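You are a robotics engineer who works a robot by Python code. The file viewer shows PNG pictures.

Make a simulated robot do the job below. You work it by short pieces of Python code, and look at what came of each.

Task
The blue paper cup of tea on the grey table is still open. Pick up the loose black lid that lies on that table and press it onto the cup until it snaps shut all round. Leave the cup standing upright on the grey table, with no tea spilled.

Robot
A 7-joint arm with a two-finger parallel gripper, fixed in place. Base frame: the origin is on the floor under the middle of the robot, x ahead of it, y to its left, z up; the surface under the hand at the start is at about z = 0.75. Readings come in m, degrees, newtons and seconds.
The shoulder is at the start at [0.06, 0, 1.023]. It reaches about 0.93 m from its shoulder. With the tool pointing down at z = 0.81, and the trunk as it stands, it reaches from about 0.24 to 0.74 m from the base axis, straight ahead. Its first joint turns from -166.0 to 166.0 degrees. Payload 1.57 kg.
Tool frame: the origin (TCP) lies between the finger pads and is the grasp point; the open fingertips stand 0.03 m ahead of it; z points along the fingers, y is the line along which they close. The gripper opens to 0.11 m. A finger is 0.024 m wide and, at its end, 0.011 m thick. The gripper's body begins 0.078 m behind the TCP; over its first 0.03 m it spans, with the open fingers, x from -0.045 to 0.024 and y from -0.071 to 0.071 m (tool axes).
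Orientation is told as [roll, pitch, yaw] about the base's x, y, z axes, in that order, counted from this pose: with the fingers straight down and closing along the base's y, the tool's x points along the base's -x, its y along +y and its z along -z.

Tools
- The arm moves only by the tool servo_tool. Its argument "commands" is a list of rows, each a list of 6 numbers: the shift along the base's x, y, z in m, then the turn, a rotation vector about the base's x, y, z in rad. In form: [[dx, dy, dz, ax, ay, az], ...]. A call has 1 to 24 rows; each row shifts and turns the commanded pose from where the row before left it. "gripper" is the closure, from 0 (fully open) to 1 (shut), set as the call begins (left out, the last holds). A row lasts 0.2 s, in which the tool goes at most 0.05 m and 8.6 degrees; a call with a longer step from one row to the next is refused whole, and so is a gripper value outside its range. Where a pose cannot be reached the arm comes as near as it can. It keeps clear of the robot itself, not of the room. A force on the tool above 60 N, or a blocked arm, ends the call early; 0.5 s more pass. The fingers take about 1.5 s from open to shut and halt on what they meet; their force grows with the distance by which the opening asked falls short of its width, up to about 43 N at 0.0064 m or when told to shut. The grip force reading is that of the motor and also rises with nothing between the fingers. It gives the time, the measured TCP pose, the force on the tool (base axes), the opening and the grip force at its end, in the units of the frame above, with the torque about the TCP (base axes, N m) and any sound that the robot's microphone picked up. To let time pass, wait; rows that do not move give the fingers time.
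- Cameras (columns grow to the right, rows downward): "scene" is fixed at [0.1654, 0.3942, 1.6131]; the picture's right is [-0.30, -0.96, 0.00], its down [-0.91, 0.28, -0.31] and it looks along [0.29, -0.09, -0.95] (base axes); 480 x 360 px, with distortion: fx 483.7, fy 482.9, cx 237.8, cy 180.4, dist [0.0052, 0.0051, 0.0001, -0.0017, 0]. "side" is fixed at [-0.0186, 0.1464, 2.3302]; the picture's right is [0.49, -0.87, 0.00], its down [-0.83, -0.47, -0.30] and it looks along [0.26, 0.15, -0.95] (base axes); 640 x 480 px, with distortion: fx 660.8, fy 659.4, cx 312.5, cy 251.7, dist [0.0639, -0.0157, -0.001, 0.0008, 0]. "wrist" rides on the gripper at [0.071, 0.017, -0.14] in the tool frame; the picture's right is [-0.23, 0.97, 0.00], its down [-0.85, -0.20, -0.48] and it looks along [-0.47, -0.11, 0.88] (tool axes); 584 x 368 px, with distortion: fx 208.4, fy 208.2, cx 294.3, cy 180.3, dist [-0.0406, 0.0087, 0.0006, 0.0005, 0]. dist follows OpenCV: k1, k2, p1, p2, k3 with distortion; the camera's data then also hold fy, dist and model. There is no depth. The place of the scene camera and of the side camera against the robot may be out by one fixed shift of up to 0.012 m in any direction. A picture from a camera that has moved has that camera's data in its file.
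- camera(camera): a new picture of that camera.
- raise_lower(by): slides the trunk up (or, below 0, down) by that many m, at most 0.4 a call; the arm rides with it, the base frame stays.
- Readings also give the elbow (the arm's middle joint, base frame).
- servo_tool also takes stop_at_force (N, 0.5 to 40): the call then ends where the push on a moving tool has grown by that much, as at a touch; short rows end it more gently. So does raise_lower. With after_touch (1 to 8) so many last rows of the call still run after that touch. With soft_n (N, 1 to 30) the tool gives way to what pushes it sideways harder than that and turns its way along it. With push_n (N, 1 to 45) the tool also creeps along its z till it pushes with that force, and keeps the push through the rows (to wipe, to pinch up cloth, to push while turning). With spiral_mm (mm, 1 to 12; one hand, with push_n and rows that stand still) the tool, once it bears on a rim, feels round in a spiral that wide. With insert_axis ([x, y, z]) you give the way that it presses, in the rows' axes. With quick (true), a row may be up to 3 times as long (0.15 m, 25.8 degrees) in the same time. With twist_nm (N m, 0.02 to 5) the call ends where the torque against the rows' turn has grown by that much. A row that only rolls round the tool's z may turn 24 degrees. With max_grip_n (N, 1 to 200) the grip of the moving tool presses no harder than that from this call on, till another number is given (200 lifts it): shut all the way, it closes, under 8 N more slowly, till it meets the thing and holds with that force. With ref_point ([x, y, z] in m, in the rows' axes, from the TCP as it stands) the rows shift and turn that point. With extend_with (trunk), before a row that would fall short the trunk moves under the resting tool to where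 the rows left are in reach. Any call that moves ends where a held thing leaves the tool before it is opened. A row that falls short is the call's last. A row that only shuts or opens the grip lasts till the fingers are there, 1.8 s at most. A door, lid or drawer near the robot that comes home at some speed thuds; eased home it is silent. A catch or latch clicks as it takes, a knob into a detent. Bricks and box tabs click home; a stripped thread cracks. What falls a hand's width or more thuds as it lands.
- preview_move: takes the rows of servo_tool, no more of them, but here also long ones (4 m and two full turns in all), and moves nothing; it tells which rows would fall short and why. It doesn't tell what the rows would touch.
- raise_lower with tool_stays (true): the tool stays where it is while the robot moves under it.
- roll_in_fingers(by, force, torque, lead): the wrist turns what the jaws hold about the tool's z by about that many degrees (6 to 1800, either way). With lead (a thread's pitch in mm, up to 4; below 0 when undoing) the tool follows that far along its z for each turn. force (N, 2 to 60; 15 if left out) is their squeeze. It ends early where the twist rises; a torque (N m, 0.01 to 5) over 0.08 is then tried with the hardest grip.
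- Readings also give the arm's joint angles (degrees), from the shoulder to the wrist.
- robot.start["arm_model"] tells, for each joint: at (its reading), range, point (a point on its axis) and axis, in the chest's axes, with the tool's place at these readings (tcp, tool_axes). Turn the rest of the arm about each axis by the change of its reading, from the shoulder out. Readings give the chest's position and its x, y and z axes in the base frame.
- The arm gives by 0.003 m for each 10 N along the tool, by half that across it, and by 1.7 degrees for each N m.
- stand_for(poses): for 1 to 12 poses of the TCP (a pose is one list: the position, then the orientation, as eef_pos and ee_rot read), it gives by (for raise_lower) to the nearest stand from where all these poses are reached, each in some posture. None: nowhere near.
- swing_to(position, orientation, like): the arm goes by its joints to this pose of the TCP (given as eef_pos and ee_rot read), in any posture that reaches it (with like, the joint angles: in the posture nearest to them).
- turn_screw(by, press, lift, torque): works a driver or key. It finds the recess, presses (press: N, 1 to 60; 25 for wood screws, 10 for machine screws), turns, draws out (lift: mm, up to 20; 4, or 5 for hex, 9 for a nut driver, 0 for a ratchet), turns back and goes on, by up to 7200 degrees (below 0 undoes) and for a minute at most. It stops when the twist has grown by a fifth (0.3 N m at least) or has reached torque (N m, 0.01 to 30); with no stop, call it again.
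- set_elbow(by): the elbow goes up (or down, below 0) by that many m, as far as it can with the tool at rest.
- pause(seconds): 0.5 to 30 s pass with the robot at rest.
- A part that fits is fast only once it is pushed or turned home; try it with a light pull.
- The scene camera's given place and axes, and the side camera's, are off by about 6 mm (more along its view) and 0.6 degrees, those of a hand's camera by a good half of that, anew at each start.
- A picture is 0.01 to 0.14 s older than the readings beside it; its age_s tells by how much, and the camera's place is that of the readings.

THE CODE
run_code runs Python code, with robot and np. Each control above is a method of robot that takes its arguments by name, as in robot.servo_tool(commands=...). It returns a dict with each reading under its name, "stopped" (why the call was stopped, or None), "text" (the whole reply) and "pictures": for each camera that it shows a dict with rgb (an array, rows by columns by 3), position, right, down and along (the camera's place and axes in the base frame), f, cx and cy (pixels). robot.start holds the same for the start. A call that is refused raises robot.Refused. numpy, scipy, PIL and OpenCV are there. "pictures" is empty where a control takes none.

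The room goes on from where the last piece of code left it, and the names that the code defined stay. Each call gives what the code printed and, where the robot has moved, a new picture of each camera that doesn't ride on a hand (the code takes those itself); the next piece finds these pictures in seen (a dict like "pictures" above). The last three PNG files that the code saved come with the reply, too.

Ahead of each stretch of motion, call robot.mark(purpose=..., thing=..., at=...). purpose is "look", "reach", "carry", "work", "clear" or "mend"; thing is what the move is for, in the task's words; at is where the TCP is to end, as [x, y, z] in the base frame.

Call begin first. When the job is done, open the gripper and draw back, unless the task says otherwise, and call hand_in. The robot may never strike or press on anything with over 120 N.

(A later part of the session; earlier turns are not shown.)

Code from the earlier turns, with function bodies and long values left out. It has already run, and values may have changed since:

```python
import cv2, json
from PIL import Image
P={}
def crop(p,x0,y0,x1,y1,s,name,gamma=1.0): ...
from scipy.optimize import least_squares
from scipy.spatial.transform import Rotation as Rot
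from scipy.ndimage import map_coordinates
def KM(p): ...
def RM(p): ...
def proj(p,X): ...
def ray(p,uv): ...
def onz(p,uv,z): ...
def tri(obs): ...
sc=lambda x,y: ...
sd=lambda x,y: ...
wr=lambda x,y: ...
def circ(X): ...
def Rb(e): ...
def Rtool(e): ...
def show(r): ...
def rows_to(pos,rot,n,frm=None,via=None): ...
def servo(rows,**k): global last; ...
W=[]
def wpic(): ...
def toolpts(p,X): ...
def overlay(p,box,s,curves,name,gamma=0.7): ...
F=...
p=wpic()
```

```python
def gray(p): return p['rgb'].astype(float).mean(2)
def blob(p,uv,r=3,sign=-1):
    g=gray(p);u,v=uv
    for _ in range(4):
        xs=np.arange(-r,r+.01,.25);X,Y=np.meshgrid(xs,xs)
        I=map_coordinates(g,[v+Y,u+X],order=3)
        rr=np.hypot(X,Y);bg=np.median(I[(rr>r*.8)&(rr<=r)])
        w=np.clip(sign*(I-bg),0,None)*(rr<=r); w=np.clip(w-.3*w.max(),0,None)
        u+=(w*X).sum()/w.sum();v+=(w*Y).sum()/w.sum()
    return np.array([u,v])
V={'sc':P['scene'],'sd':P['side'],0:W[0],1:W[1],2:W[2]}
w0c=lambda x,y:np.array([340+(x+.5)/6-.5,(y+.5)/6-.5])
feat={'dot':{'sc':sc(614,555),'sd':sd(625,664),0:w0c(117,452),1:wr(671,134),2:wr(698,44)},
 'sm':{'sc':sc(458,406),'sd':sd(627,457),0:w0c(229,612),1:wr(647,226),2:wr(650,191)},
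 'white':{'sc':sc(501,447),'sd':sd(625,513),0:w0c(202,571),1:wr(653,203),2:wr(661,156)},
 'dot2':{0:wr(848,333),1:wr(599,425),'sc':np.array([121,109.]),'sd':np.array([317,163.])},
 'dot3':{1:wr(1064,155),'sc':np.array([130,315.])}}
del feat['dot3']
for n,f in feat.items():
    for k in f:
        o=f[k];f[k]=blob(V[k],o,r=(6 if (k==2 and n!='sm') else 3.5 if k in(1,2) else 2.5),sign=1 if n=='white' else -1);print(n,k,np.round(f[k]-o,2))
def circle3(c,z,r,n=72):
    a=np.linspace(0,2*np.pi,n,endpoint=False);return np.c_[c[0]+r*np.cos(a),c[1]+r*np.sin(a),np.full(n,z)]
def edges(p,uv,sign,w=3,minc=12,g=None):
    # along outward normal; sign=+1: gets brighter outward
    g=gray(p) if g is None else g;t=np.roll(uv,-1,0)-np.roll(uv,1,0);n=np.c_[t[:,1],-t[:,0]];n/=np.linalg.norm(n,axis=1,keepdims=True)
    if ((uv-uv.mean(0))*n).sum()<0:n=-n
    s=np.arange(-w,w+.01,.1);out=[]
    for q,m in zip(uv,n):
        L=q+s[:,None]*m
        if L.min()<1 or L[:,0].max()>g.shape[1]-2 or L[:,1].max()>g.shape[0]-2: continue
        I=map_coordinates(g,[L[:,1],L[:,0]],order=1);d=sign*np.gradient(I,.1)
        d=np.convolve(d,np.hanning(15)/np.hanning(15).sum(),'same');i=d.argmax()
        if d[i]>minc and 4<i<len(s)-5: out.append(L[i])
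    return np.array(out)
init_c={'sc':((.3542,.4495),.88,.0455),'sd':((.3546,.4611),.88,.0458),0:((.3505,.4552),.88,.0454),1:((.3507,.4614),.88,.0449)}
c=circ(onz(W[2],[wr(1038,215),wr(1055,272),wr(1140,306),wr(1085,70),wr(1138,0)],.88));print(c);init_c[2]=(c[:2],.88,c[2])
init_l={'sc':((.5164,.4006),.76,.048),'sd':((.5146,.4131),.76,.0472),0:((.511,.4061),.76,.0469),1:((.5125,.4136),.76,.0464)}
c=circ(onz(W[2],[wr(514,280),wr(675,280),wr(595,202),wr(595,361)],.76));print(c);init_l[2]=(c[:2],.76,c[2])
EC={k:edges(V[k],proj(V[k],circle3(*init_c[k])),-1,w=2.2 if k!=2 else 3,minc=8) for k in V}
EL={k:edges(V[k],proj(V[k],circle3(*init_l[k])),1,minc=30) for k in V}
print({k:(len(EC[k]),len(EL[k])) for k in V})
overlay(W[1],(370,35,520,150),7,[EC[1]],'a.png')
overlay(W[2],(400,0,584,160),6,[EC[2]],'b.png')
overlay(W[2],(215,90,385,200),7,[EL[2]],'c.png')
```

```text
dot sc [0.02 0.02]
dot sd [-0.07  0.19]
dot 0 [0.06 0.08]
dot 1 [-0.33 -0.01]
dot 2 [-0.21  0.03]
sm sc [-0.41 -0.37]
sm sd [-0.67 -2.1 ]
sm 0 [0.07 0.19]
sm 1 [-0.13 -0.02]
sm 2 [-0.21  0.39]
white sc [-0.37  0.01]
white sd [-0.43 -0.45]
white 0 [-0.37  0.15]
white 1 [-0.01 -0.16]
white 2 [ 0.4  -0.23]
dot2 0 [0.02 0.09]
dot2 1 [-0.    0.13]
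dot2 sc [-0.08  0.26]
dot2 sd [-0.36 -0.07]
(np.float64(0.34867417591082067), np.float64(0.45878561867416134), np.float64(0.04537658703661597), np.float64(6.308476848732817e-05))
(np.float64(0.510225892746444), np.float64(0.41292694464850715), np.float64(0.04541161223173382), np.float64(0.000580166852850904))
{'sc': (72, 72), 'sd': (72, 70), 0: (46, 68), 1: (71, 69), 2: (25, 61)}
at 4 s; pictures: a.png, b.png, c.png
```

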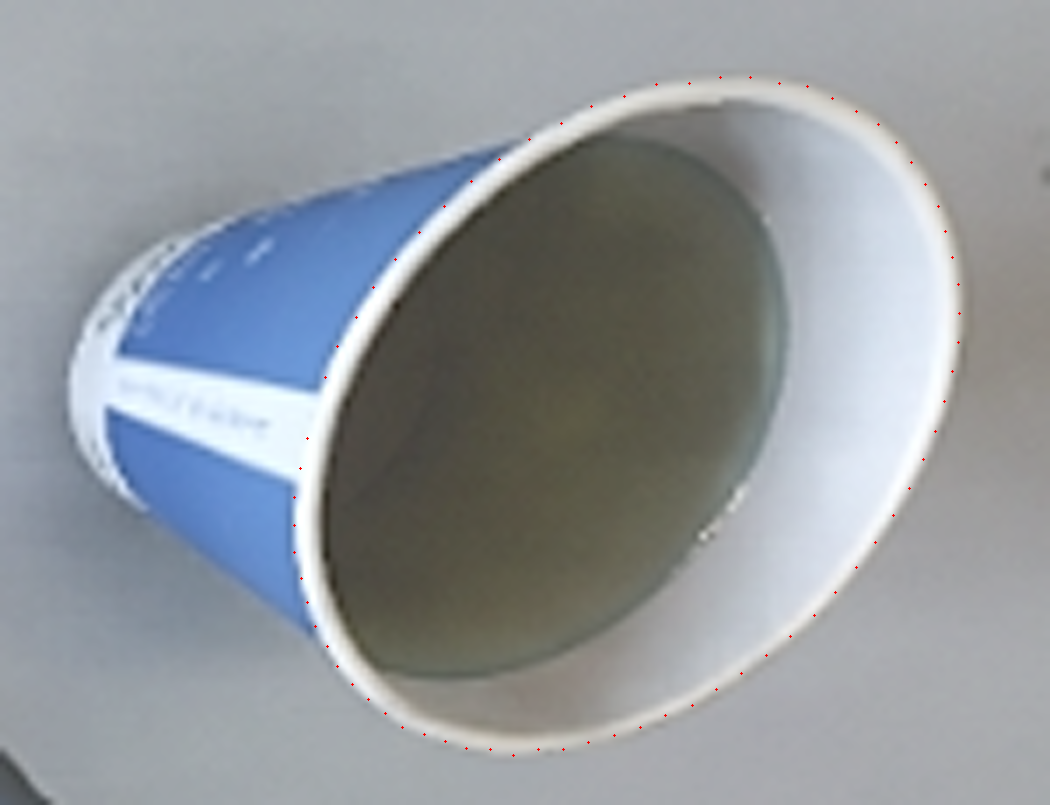

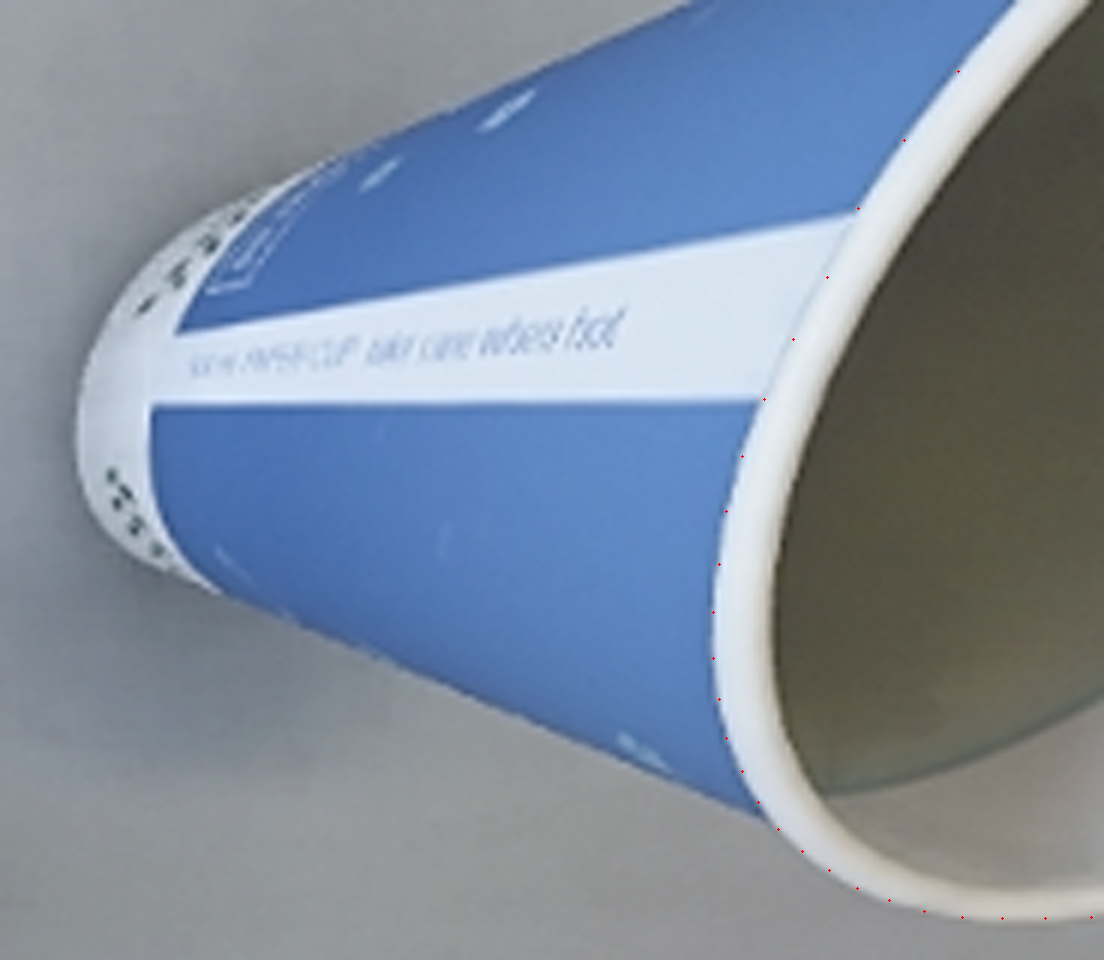

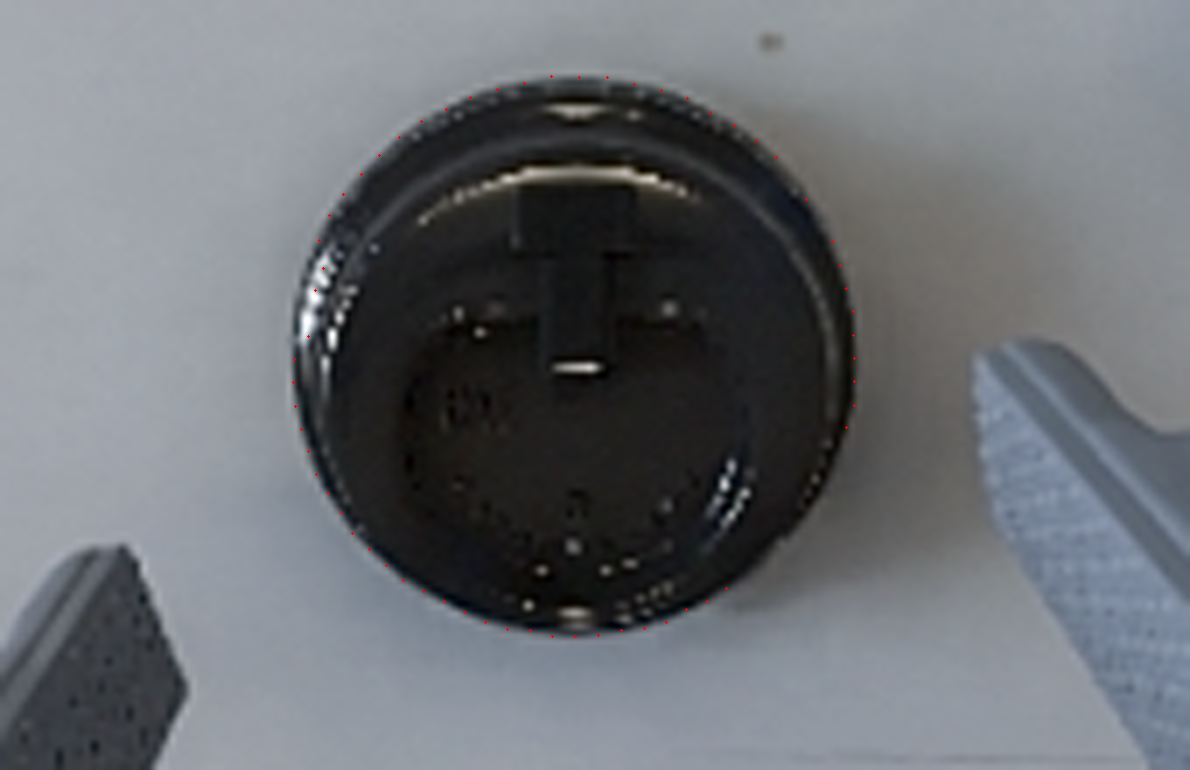

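```python
del feat['sm']['sd']
fc=lambda x,y:np.array([190+(x+.5)/5-.5,100+(y+.5)/5-.5])
FT=np.array([fc(214,338),fc(260,441),fc(820,206),fc(831,312)]) # (+x,-y),(-x,-y),(+x,+y),(-x,+y)
def adj(p,d,e=None):
    q=dict(p)
    if 'ee_rot' in p:
        T=Rtool(p['ee_rot']);dp=T@d[:3];dr=T@d[3:]
        if e is not None: dp=dp+e[:3];dr=dr+e[3:]
    else: dp=d[:3];dr=d[3:]
    R=Rot.from_rotvec(dr).as_matrix();M=RM(p)
    q['position']=p['position']+dp;q['right'],q['down'],q['along']=M@R.T
    return q
def torus_res(q,uv,c,z,R,t):
    d=ray(q,uv);C=circle3(c,z,R,1440)-q['position']
    D=np.sqrt(np.clip((C**2).sum(1)[None]-(d@C.T)**2,0,None)).min(1)
    X=onz(q,uv,z);sg=np.sign(np.hypot(X[:,0]-c[0],X[:,1]-c[1])-R)
    return (sg*D-t)/np.linalg.norm(X-q['position'],axis=1)*q['f']
def lid_res(q,uv,c,prof):
    rs=[]
    for z,r in prof:
        X=onz(q,uv,z);rs.append((np.hypot(X[:,0]-c[0],X[:,1]-c[1])-r)/np.linalg.norm(X-q['position'],axis=1)*q['f'])
    return np.min(rs,0)
def make():
    par={'w':np.zeros(6),'sc':np.zeros(6),'sd':np.zeros(6),'zt':[.75],'cup':[.35,.457,.88,.0435],'lid':[.511,.41,.047,.007,.039,.018],'fw':[.0105,.03]}
    for k in V:
        if k not in('sc','sd'): par['e%s'%k]=np.zeros(6)
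    for n,f in feat.items():
        k=[k for k in f if k not in('sc','sd')][0];par['f'+n]=onz(V[k],f[k],.75)[0,:2]
    return par
def unpack(x,par):
    o={};i=0
    for k,v in par.items(): o[k]=x[i:i+len(v)];i+=len(v)
    return o
def cams(o): return {k:(adj(V[k],o[k]) if k in('sc','sd') else adj(V[k],o['w'],o['e%s'%k])) for k in V}
def resid(x,par,usef=True):
    o=unpack(x,par);Q=cams(o);r=[];zt=o['zt'][0]
    r+=[o['w']/np.r_[[.0025]*3,[.005]*3],o['sc']/np.r_[[.008]*3,[.008]*3],o['sd']/np.r_[[.008]*3,[.008]*3],[(zt-.75)/.01]]
    for k in V:
        if k not in('sc','sd'): r.append(o['e%s'%k]/np.r_[[.0005]*3,[.0015]*3])
    for n,f in feat.items():
        for k in f: r.append((proj(Q[k],np.r_[o['f'+n],zt])[0]-f[k])/.3)
    c=o['cup'];l=o['lid']
    for k in EC: r.append(torus_res(Q[k],EC[k],c[:2],c[2],c[3],.0016)/.6)
    for k in EL: r.append(lid_res(Q[k],EL[k],l[:2],[(zt,l[2]),(zt+l[3],l[2]),(zt+l[5],l[4])])/.6)
    r.append([(l[3]-.007)/.003,(l[4]-.039)/.002,(l[5]-.018)/.005,(o['fw'][0]-.011)/.002,(o['fw'][1]-.03)/.001])
    if usef:
        w,h=o['fw'];r.append(((proj(adj(V[1],o['w']),toolpts(V[1],[[w,-.055,h],[-w,-.055,h],[w,.055,h],[-w,.055,h]]))-FT)/.6).ravel())
    return np.concatenate([np.ravel(a) for a in r])
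def solve(usef=True):
    par=make();x0=np.concatenate([np.array(v,float) for v in par.values()])
    s=least_squares(resid,x0,args=(par,usef),loss='soft_l1',f_scale=1.5,x_scale=1e-3,diff_step=None,max_nfev=40)
    o=unpack(s.x,par);sg=unpack(np.sqrt(np.diag(np.linalg.inv(s.jac.T@s.jac))),par)
    print('cost',s.cost,len(s.fun))
    for k in o:
        if k[0]!='f' or k=='fw': print(k,np.round(o[k],4),np.round(sg[k],4))
    return o
np.set_printoptions(suppress=True,linewidth=160)
o0=solve(False);o=solve(True)
```

```text
cost 92.48482321814296 704
w [ 0.0031  0.0018 -0.001  -0.0016  0.0087  0.0015] [0.0014 0.0013 0.0024 0.0023 0.0028 0.004 ]
sc [ 0.0019  0.002  -0.0053  0.0068  0.0119  0.0071] [0.0026 0.003  0.0035 0.004  0.0032 0.0047]
sd [-0.0053  0.0041 -0.0018 -0.0058  0.0011  0.0034] [0.0049 0.0055 0.0057 0.0039 0.0031 0.0047]
zt [0.745] [0.0029]
cup [0.3456 0.4573 0.8808 0.0432] [0.0011 0.0011 0.0026 0.0002]
lid [0.5078 0.4115 0.0465 0.0092 0.039  0.018 ] [0.0013 0.0014 0.0003 0.001  0.002  0.005 ]
fw [0.011 0.03 ] [0.002 0.001]
e0 [ 0.0001  0.0001 -0.0001 -0.0004  0.0005 -0.0015] [0.0005 0.0005 0.0005 0.0014 0.0014 0.0016]
e1 [-0.0004 -0.0005  0.0003 -0.0002  0.0006  0.001 ] [0.0005 0.0005 0.0004 0.0013 0.0013 0.0014]
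e2 [ 0.0003  0.0003 -0.0002  0.0005 -0.0001  0.0002] [0.0005 0.0005 0.0005 0.0014 0.0013 0.0013]
cost 95.78688344731326 712
w [ 0.0037  0.0009 -0.0031 -0.0019  0.0078  0.0044] [0.0007 0.0006 0.0013 0.0022 0.0026 0.0031]
sc [ 0.0019  0.0019 -0.0029  0.0068  0.0113  0.0049] [0.0024 0.0029 0.003  0.004  0.003  0.0041]
sd [-0.0064  0.0043  0.0006 -0.0058  0.0005  0.0011] [0.0047 0.0055 0.0054 0.0039 0.0031 0.0042]
zt [0.7469] [0.0019]
cup [0.3463 0.4568 0.8827 0.0432] [0.0007 0.0008 0.0015 0.0002]
lid [0.5085 0.4106 0.0465 0.0093 0.039  0.018 ] [0.0008 0.0008 0.0002 0.001  0.002  0.005 ]
fw [0.0107 0.0303] [0.0004 0.001 ]
e0 [ 0.0002  0.0002 -0.0001 -0.0001  0.0003 -0.0017] [0.0005 0.0005 0.0005 0.0013 0.0013 0.0017]
e1 [-0.0005 -0.0005  0.0003 -0.0003  0.0006  0.0012] [0.0005 0.0005 0.0004 0.0013 0.0013 0.0014]
e2 [ 0.0003  0.0002 -0.0002  0.0004 -0.0001  0.0003] [0.0005 0.0004 0.0005 0.0014 0.0013 0.0013]
at 4 s; pictures: none, as the robot has not moved
```

```python
S2={k:dict(v) for k,v in seen.items()}
robot.mark(purpose='reach',thing='black lid',at=[0.5085,0.4106,0.780])
servo(rows_to([0.5085,0.4106,0.800],[0,0,58],3))
servo(rows_to([0.5085,0.4106,0.780],[0,0,58],4),stop_at_force=3)
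p=wpic()
q=adj(p,o['w']);l=o['lid'];zt=o['zt'][0]
overlay(p,(200,80,400,240),6,[proj(q,circle3(l[:2],zt,l[2])),proj(q,circle3(l[:2],zt+l[3],l[2])),proj(q,toolpts(p,[[0,y,.03] for y in np.linspace(-.055,.055,45)]))],'c.png',0.6)
```

```text
t: 5.2
eef_pos: [0.5093, 0.4103, 0.8016]
ee_rot: [0.0, -0.3, 57.7]
force: [0.4, 0.0, 0.0]
torque: [0.01, -0.03, -0.01]
finger_gap: 0.11
grasp_force: 0.0
joint angles: [-42.3, 36.7, 37.2, 39.6, -0.5, 66.3, -14.9]
elbow: [0.2482, 0.1717, 1.1586]
joints allow a turn about the tool's z of: [180.0, -150.0]
trunk travel left (down, up): [-0.43, 0.16]
chest position: [0.0007, 0.0004, 1.023]
chest axes: [[1.0, 0.0, 0.0001], [0.0, 1.0, -0.0001], [-0.0001, 0.0001, 1.0]]
t: 6.6
eef_pos: [0.5093, 0.4131, 0.7804]
ee_rot: [-0.1, 0.2, 58.2]
force: [-0.1, -0.4, -0.5]
torque: [-0.01, -0.03, 0.05]
finger_gap: 0.11
grasp_force: 0.1
joint angles: [-42.6, 39.0, 37.1, 38.9, 0.1, 65.2, -15.7]
elbow: [0.2498, 0.1746, 1.1467]
joints allow a turn about the tool's z of: [180.0, -150.0]
trunk travel left (down, up): [-0.43, 0.16]
chest position: [0.0007, 0.0005, 1.023]
chest axes: [[1.0, 0.0, 0.0], [0.0, 1.0, -0.0002], [0.0, 0.0002, 1.0]]
at 7 s; pictures: scene, side, c.png
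```

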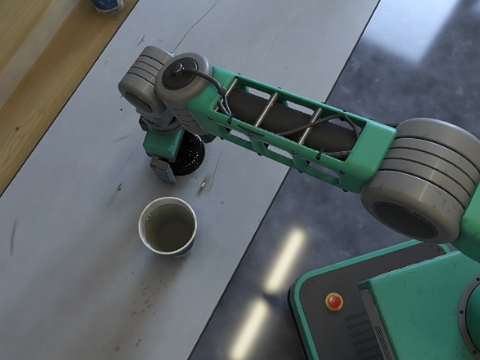

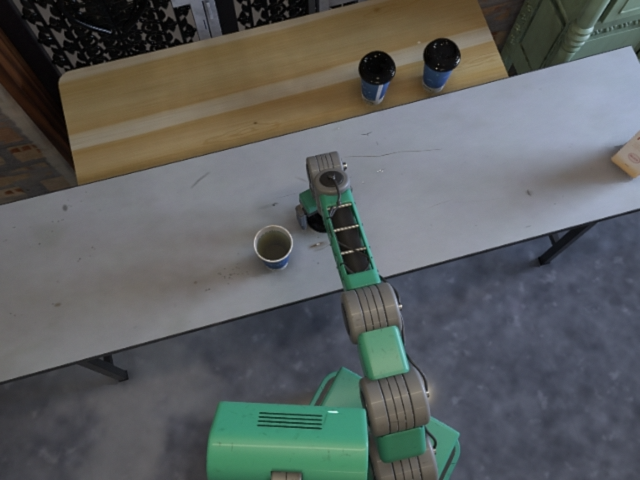

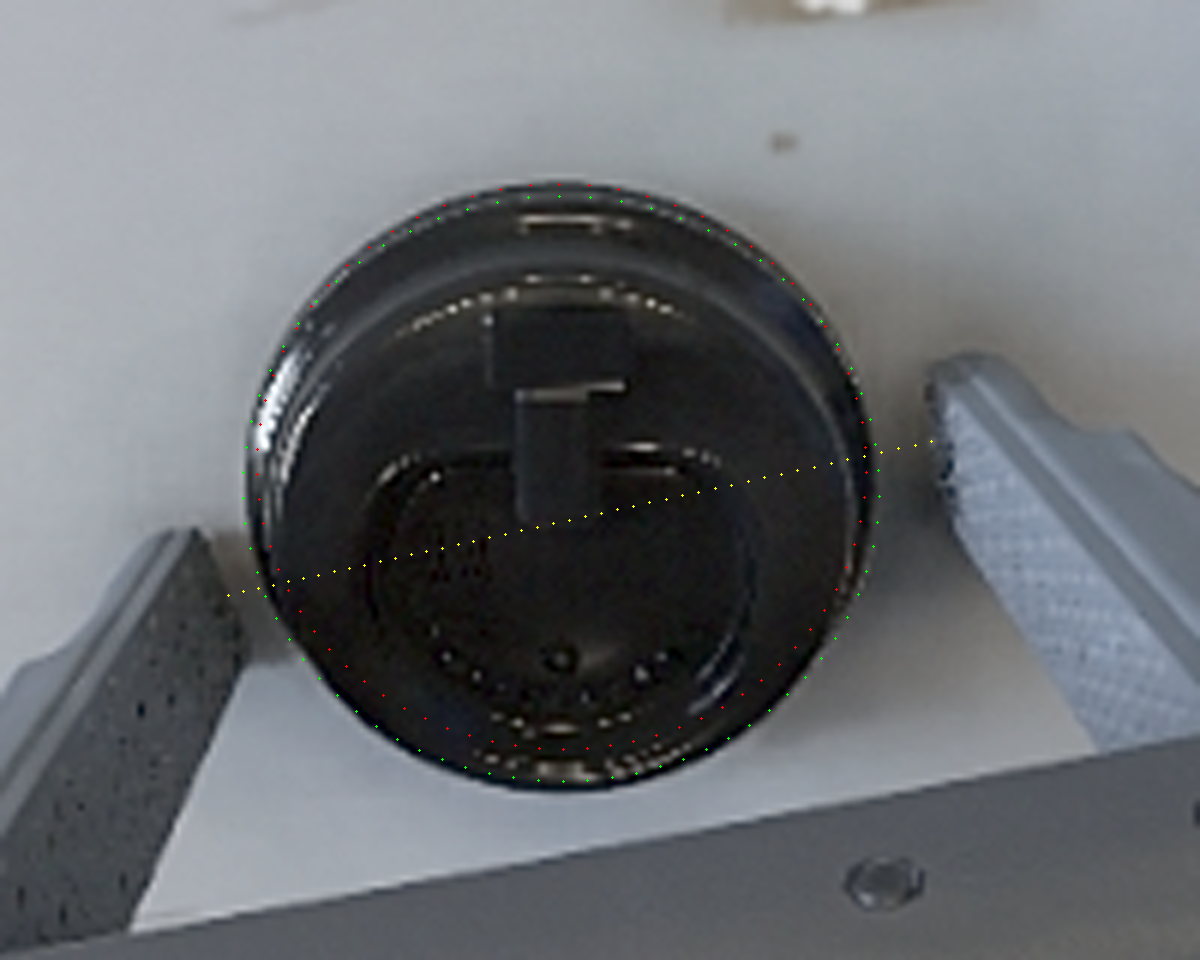

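```python
def addview(k,p,lid=True,cup=True,feats=None):
    V[k]=p;q=adj(p,o['w']);zt=o['zt'][0];l=o['lid'];c=o['cup']
    for n in (feats or []):
        uv=proj(q,np.r_[o['f'+n],zt])[0];dist=np.linalg.norm(np.r_[o['f'+n],zt]-q['position'])
        feat[n][k]=blob(p,uv,r=(3.5 if n in('sm','dot2') else min(7,1.5/dist)),sign=1 if n=='white' else -1);print(n,uv,feat[n][k]-uv)
    if lid: EL[k]=edges(p,proj(q,circle3(l[:2],zt+.005,l[2]+.0008)),1,w=4,minc=20)
    if cup: EC[k]=edges(p,proj(q,circle3(c[:2],c[2],c[3]+.0018)),-1,w=3,minc=8)
addview(3,W[3],cup=False,feats=['sm','white'])
o=solve(True)
crop(W[3],0,0,584,368,2,'c.png')
```

```text
sm [329.66775004 103.78666209] [ 0.25530662 -0.34898977]
white [338.15458382  79.72119508] [ 0.46627852 -0.45751883]
cost 115.03037522230821 778
w [ 0.0036  0.0008 -0.003  -0.0021  0.0078  0.0042] [0.0007 0.0005 0.0013 0.0021 0.0024 0.003 ]
sc [ 0.003   0.0013 -0.0033  0.0076  0.0127  0.0049] [0.0024 0.0029 0.0029 0.0038 0.003  0.004 ]
sd [-0.0048  0.0043  0.0001 -0.0057  0.0015  0.0007] [0.0045 0.0054 0.0051 0.0038 0.003  0.0041]
zt [0.7468] [0.0017]
cup [0.3463 0.4567 0.8827 0.0432] [0.0006 0.0007 0.0014 0.0002]
lid [0.5088 0.4107 0.0468 0.0067 0.0411 0.0199] [0.0006 0.0006 0.0002 0.001  0.0006 0.0014]
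fw [0.0107 0.0303] [0.0004 0.001 ]
e0 [ 0.0002  0.0001 -0.     -0.0001  0.0002 -0.0015] [0.0005 0.0005 0.0005 0.0013 0.0013 0.0016]
e1 [-0.0006 -0.0005  0.0002 -0.0007  0.001   0.0005] [0.0005 0.0005 0.0004 0.0013 0.0013 0.0013]
e2 [ 0.0002  0.0002 -0.0002  0.0005  0.      0.0002] [0.0004 0.0004 0.0004 0.0013 0.0012 0.0013]
e3 [ 0.0001  0.0001  0.0001  0.0002 -0.0004  0.0006] [0.0004 0.0004 0.0004 0.0014 0.0014 0.0015]
at 7 s; pictures: c.png
```

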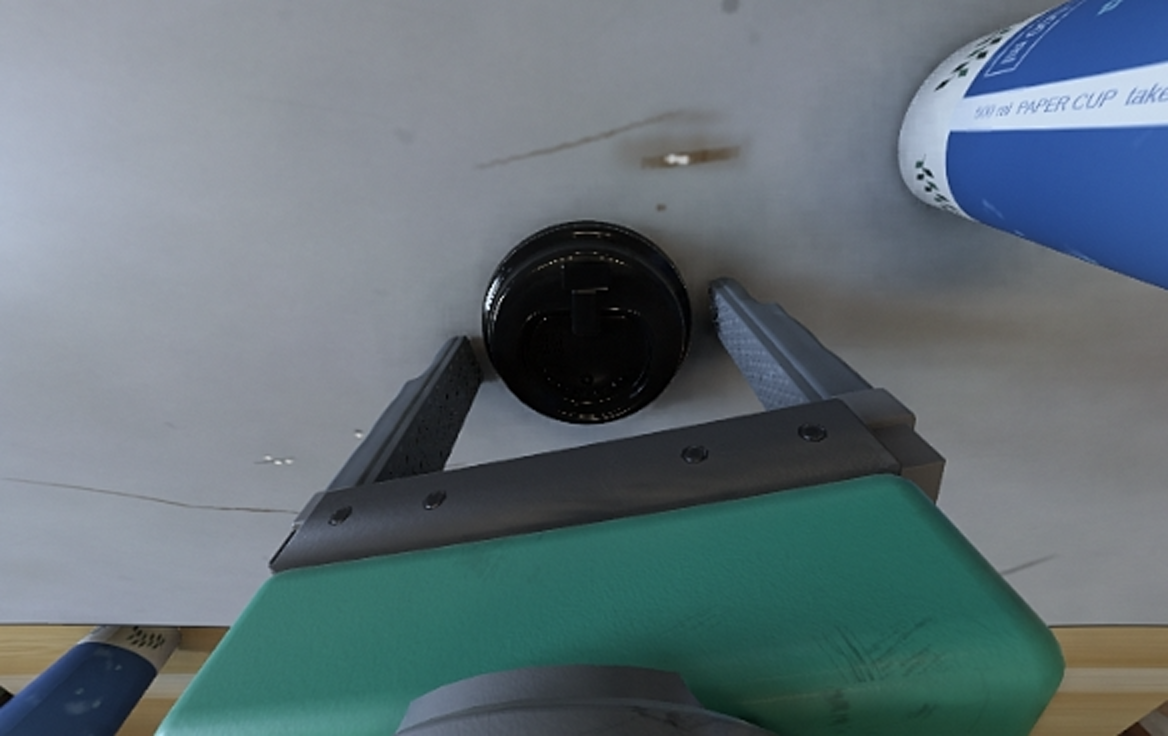

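```python
robot.mark(purpose='reach',thing='black lid',at=[0.5088,0.4112,0.7785])
r=servo([[-0.0002,-0.0007,-0.001,0,0,0]]*2,stop_at_force=2.5)
if not r['stopped'] and r['force'][2]<2:
    servo([[0]*6]*3,gripper=1.0,max_grip_n=12)
p=wpic();crop(p,200,80,400,240,6,'c.png',0.6)
```

```text
t: 7.8
eef_pos: [0.5095, 0.412, 0.7798]
ee_rot: [0.0, 0.2, 58.1]
force: [1.1, -0.6, 0.3]
torque: [0.01, 0.03, 0.03]
finger_gap: 0.11
grasp_force: 0.0
joint angles: [-42.5, 38.8, 37.2, 39.1, 0.1, 65.1, -15.7]
elbow: [0.2494, 0.1741, 1.1459]
joints allow a turn about the tool's z of: [180.0, -150.0]
trunk travel left (down, up): [-0.43, 0.16]
chest position: [0.0007, 0.0004, 1.0229]
chest axes: [[1.0, -0.0001, 0.0], [0.0001, 1.0, -0.0001], [0.0, 0.0001, 1.0]]
stopped in row 2: the force on the tool changed by as much as was asked; the commanded pose now lies on the row's line, as far along as the tool got
STOPPED stopped in row 2: the force on the tool changed by as much as was asked; the commanded pose now lies on the row's line, as far along as the tool got
at 8 s; pictures: scene, side, c.png
```

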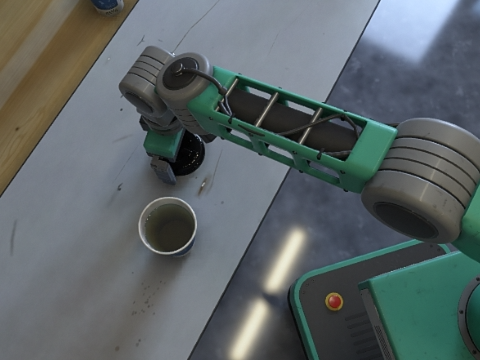

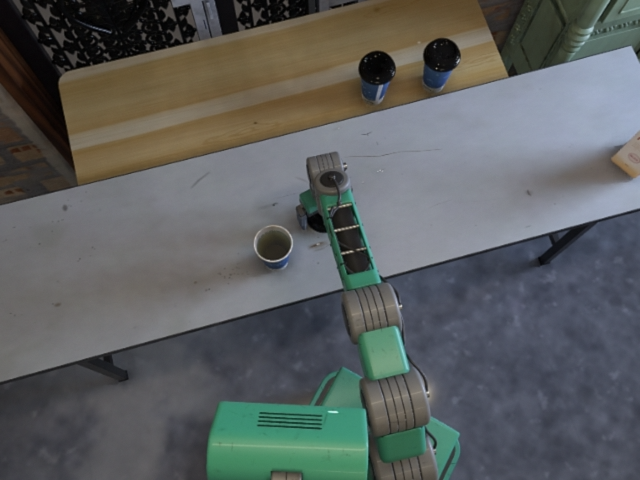

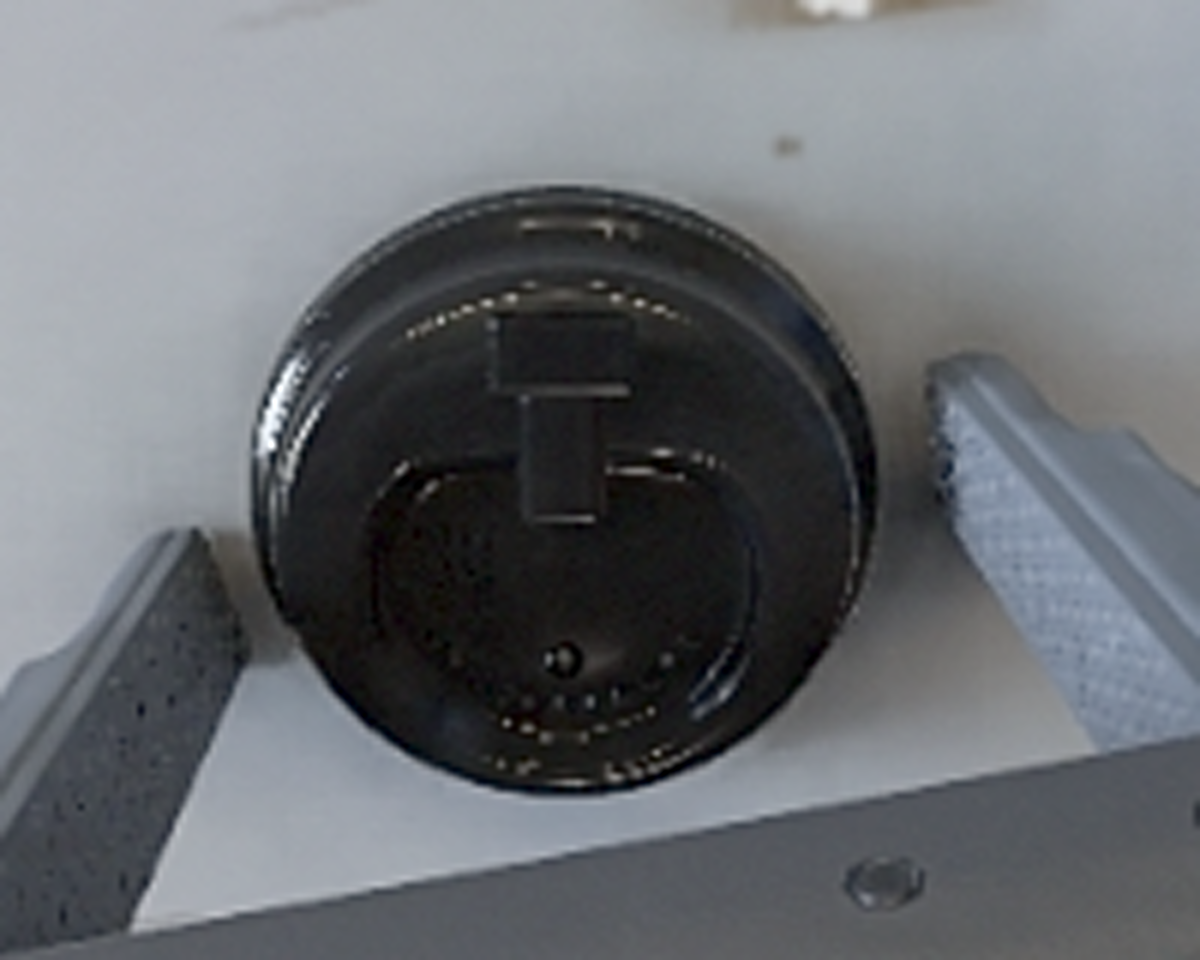

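```python
robot.mark(purpose='reach',thing='black lid',at=[0.5095,0.412,0.780])
servo([[0,0,0.0004,0,0,0]]+[[0]*6]*3,gripper=1.0,max_grip_n=12)
p=wpic();crop(p,200,80,400,240,6,'c.png',0.6)
```

```text
t: 10.2
eef_pos: [0.5079, 0.4121, 0.7797]
ee_rot: [0.0, 0.2, 58.1]
force: [-0.7, -0.3, 0.7]
mean force: [-0.1, -0.09, 0.63]
torque: [-0.03, -0.01, -0.02]
finger_gap: 0.0959
grasp_force: 12.3
joint angles: [-42.6, 38.7, 37.3, 39.2, 0.1, 65.0, -15.6]
elbow: [0.2493, 0.1735, 1.1477]
joints allow a turn about the tool's z of: [180.0, -150.0]
trunk travel left (down, up): [-0.43, 0.16]
chest position: [0.0007, 0.0004, 1.023]
chest axes: [[1.0, 0.0, 0.0], [0.0, 1.0, -0.0001], [0.0, 0.0001, 1.0]]
at 10 s; pictures: scene, side, c.png
```

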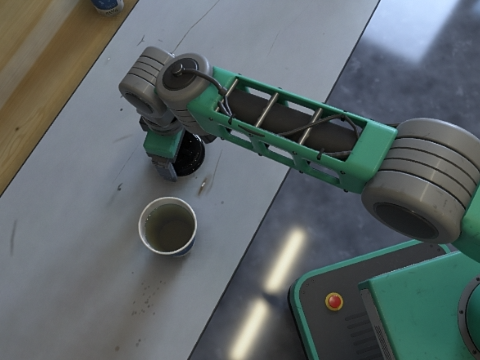

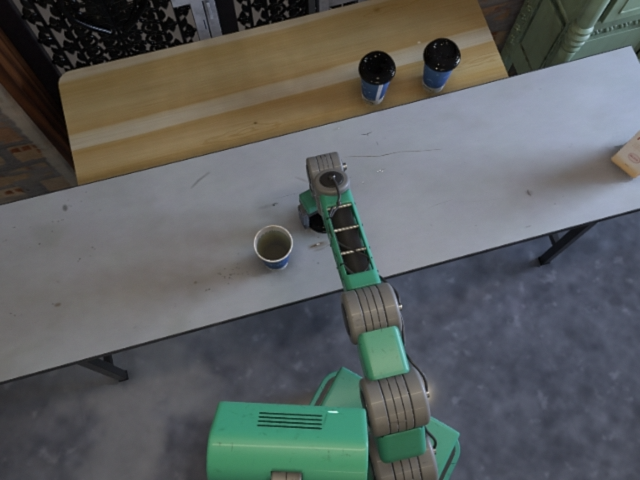

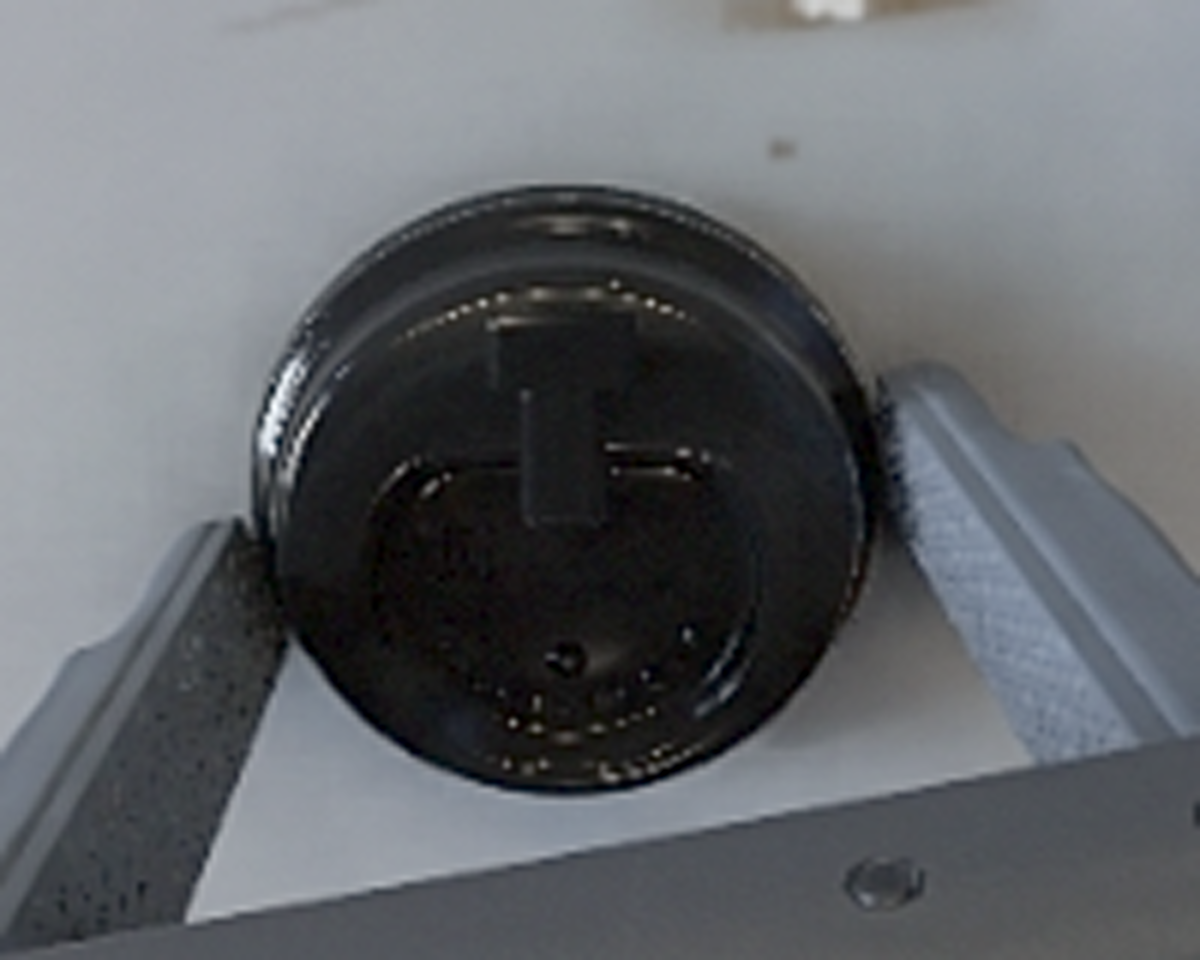

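```python
G=W[-1]
robot.mark(purpose='carry',thing='black lid',at=[0.3465,0.4565,0.912])
servo(rows_to([0.435,0.432,0.958],[0,0,58],9,via=[0.508,0.412,0.955]))
p=wpic();crop(p,0,0,584,368,2,'c.png',0.8)
q=adj(p,o['w']);c=o['cup']
overlay(p,(220,60,480,230),5,[proj(q,circle3(c[:2],c[2],c[3]))],'b.png',0.6)
```

```text
t: 12.4
eef_pos: [0.432, 0.4288, 0.9591]
ee_rot: [0.0, 0.2, 58.2]
force: [-0.1, 0.8, 0.0]
torque: [-0.02, 0.0, 0.01]
finger_gap: 0.0959
grasp_force: 12.3
joint angles: [-49.0, 19.3, 33.6, 48.1, 0.2, 79.1, -9.4]
elbow: [0.1903, 0.1487, 1.2339]
joints allow a turn about the tool's z of: [180.0, -160.0]
trunk travel left (down, up): [-0.43, 0.16]
chest position: [0.0008, 0.0004, 1.023]
chest axes: [[1.0, 0.0, -0.0001], [0.0, 1.0, -0.0001], [0.0001, 0.0001, 1.0]]
at 12 s; pictures: scene, side, c.png, b.png
```

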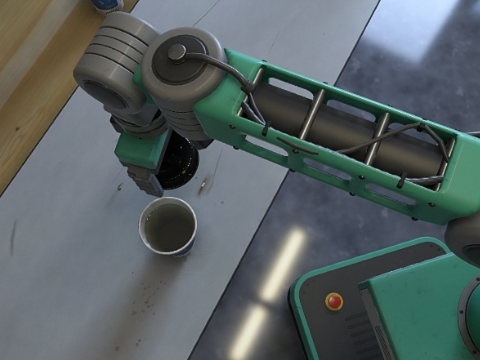

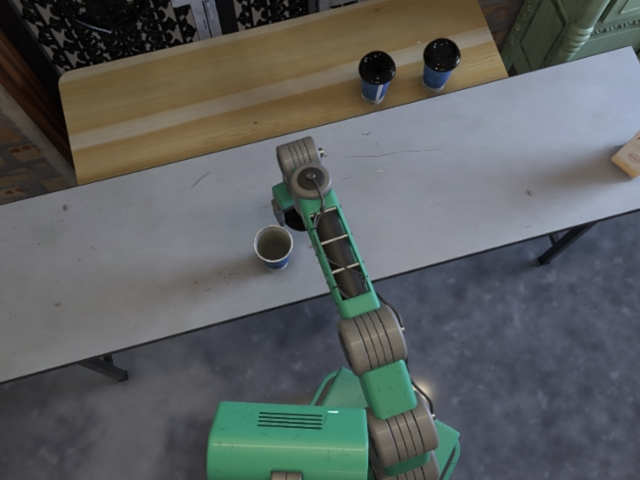

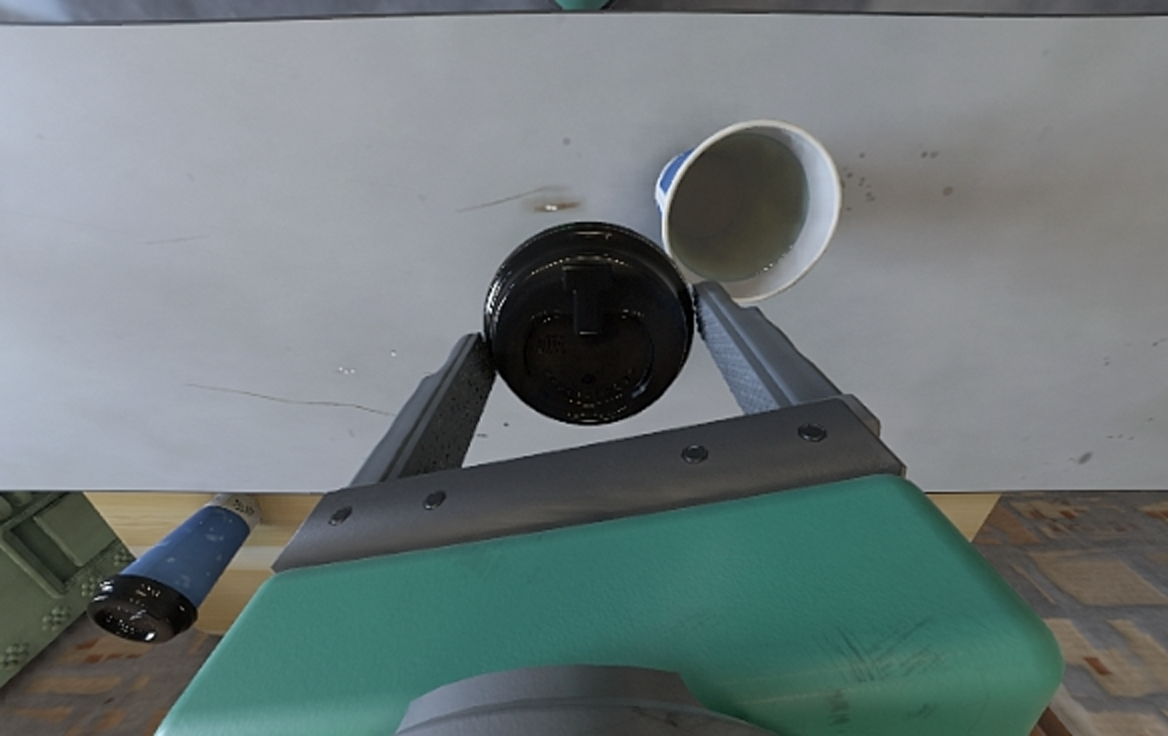

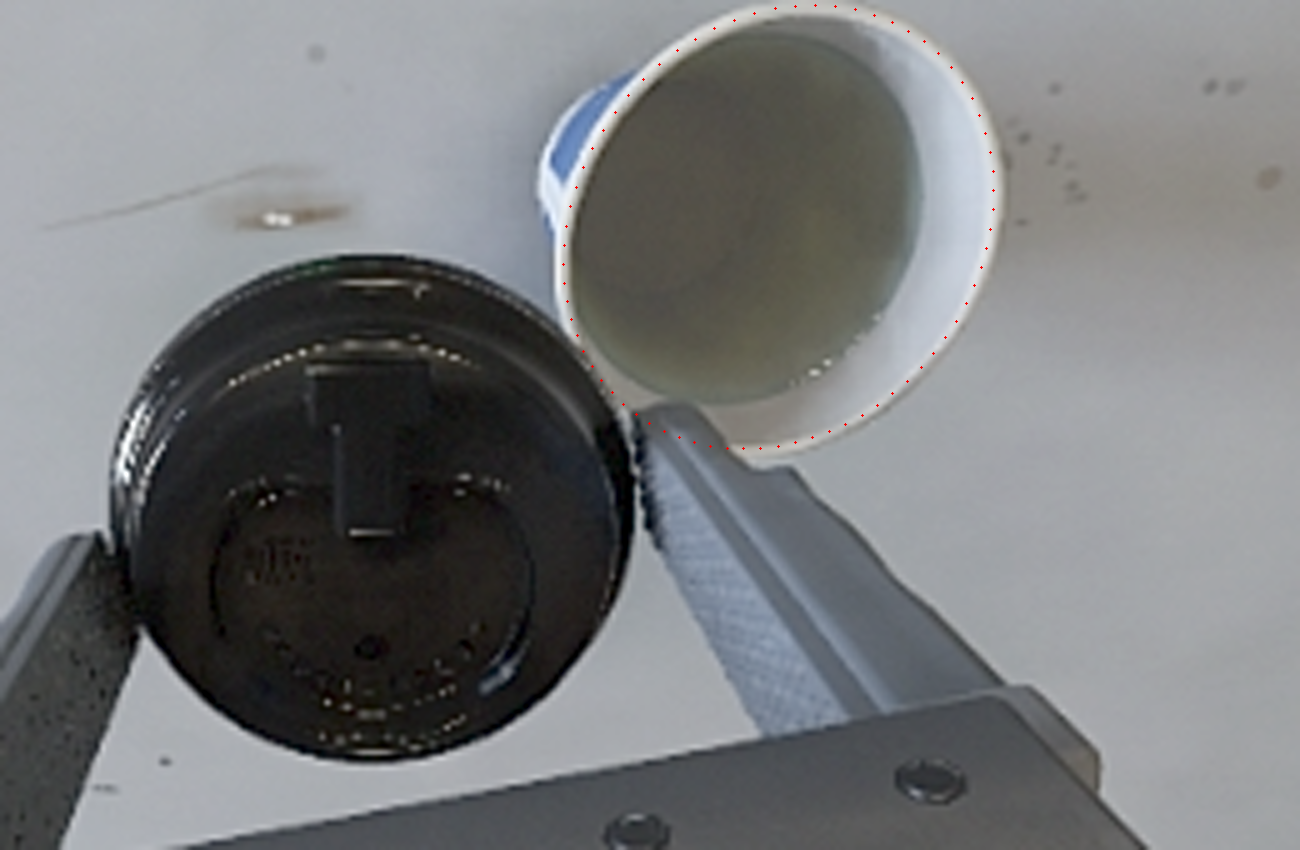

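```python
S3={k:dict(v) for k,v in seen.items()}
addview(6,W[-1],lid=False,feats=['dot','white','dot2'])
e=EC[6];EC[6]=e[~((e[:,0]<378)&(e[:,1]>120))]
addview(4,W[4],cup=False,feats=['sm','white'])
_res=resid
def resid(x,par,usef=True):
    return np.r_[_res(x,par,usef),(unpack(x,par)['zt'][0]-.7498)/.0004*np.ones(3)]
o=solve(True)
def lid_in_hand(p):
    q=adj(p,o['w']);l=o['lid'];zb=p['eef_pos'][2]-0.0299
    c0=toolpts(p,[0,0,.03])[0]
    e=edges(p,proj(q,circle3(c0[:2],zb+.005,l[2]+.0008,120)),1,w=4,minc=25)
    s=least_squares(lambda c:lid_res(q,e,c,[(zb,l[2]),(zb+l[3],l[2]),(zb+l[5],l[4])]),c0[:2],loss='soft_l1',f_scale=.4,x_scale=1e-3)
    return s.x,(np.r_[s.x,zb]-p['eef_pos'])@Rtool(p['ee_rot']),np.median(abs(s.fun)),len(e)
print(lid_in_hand(G));print(lid_in_hand(W[-1]))
crop(W[-1],30,235,150,335,9,'a.png',0.5)
crop(S3['scene'],110,120,230,270,7,'b.png',0.6)
```

```text
dot [283.16822924  69.99040383] [-0.33710716  0.29825617]
white [275.67713953 103.2301534 ] [-0.46734367  0.18324019]
dot2 [252.67093563 211.53635295] [-0.12401062  0.34516824]
sm [331.71116004 104.49116933] [-1.02581151 -0.46961422]
white [340.45355516  80.24105204] [-1.08636814 -0.35832877]
cost 147.97441565826819 917
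w [ 0.0039  0.001  -0.0055 -0.0017  0.008   0.0055] [0.0006 0.0005 0.0008 0.0019 0.0021 0.0028]
sc [ 0.0031  0.0022 -0.0032  0.0064  0.012   0.0037] [0.0021 0.0026 0.0028 0.0036 0.0027 0.0037]
sd [-0.0048  0.0061 -0.0008 -0.0064  0.0011 -0.0005] [0.0043 0.0054 0.005  0.0039 0.0028 0.0039]
zt [0.7497] [0.0002]
cup [0.3465 0.4564 0.8851 0.0431] [0.0005 0.0006 0.0007 0.0001]
lid [0.5086 0.4101 0.0467 0.0065 0.0404 0.0207] [0.0005 0.0005 0.0002 0.0009 0.0005 0.001 ]
fw [0.0108 0.0289] [0.0004 0.001 ]
e0 [ 0.0003  0.0001 -0.0002 -0.0005 -0.0002 -0.0014] [0.0005 0.0005 0.0005 0.0012 0.0013 0.0015]
e1 [-0.0005 -0.0005 -0.0001 -0.0011  0.0008  0.0003] [0.0004 0.0004 0.0004 0.0013 0.0012 0.0012]
e2 [ 0.0003  0.0001 -0.0004  0.0002 -0.      0.0002] [0.0004 0.0003 0.0004 0.0012 0.0012 0.0012]
e3 [ 0.0002 -0.0001  0.0001 -0.     -0.0006  0.0005] [0.0004 0.0003 0.0004 0.0014 0.0014 0.0014]
e6 [-0.0002 -0.      0.0003  0.0002  0.0008 -0.0001] [0.0004 0.0004 0.0004 0.0012 0.0013 0.0013]
e4 [-0.0001  0.0003  0.0011  0.0007  0.      0.0002] [0.0004 0.0004 0.0005 0.0015 0.0014 0.0014]
(array([0.50744011, 0.41021833]), array([ 0.00173612, -0.00060391,  0.02990624]), np.float64(0.4613890171400898), 93)
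(array([0.43261179, 0.4270856 ]), array([ 0.00103029, -0.00142337,  0.02990378]), np.float64(0.561405167761808), 112)
at 12 s; pictures: a.png, b.png
```

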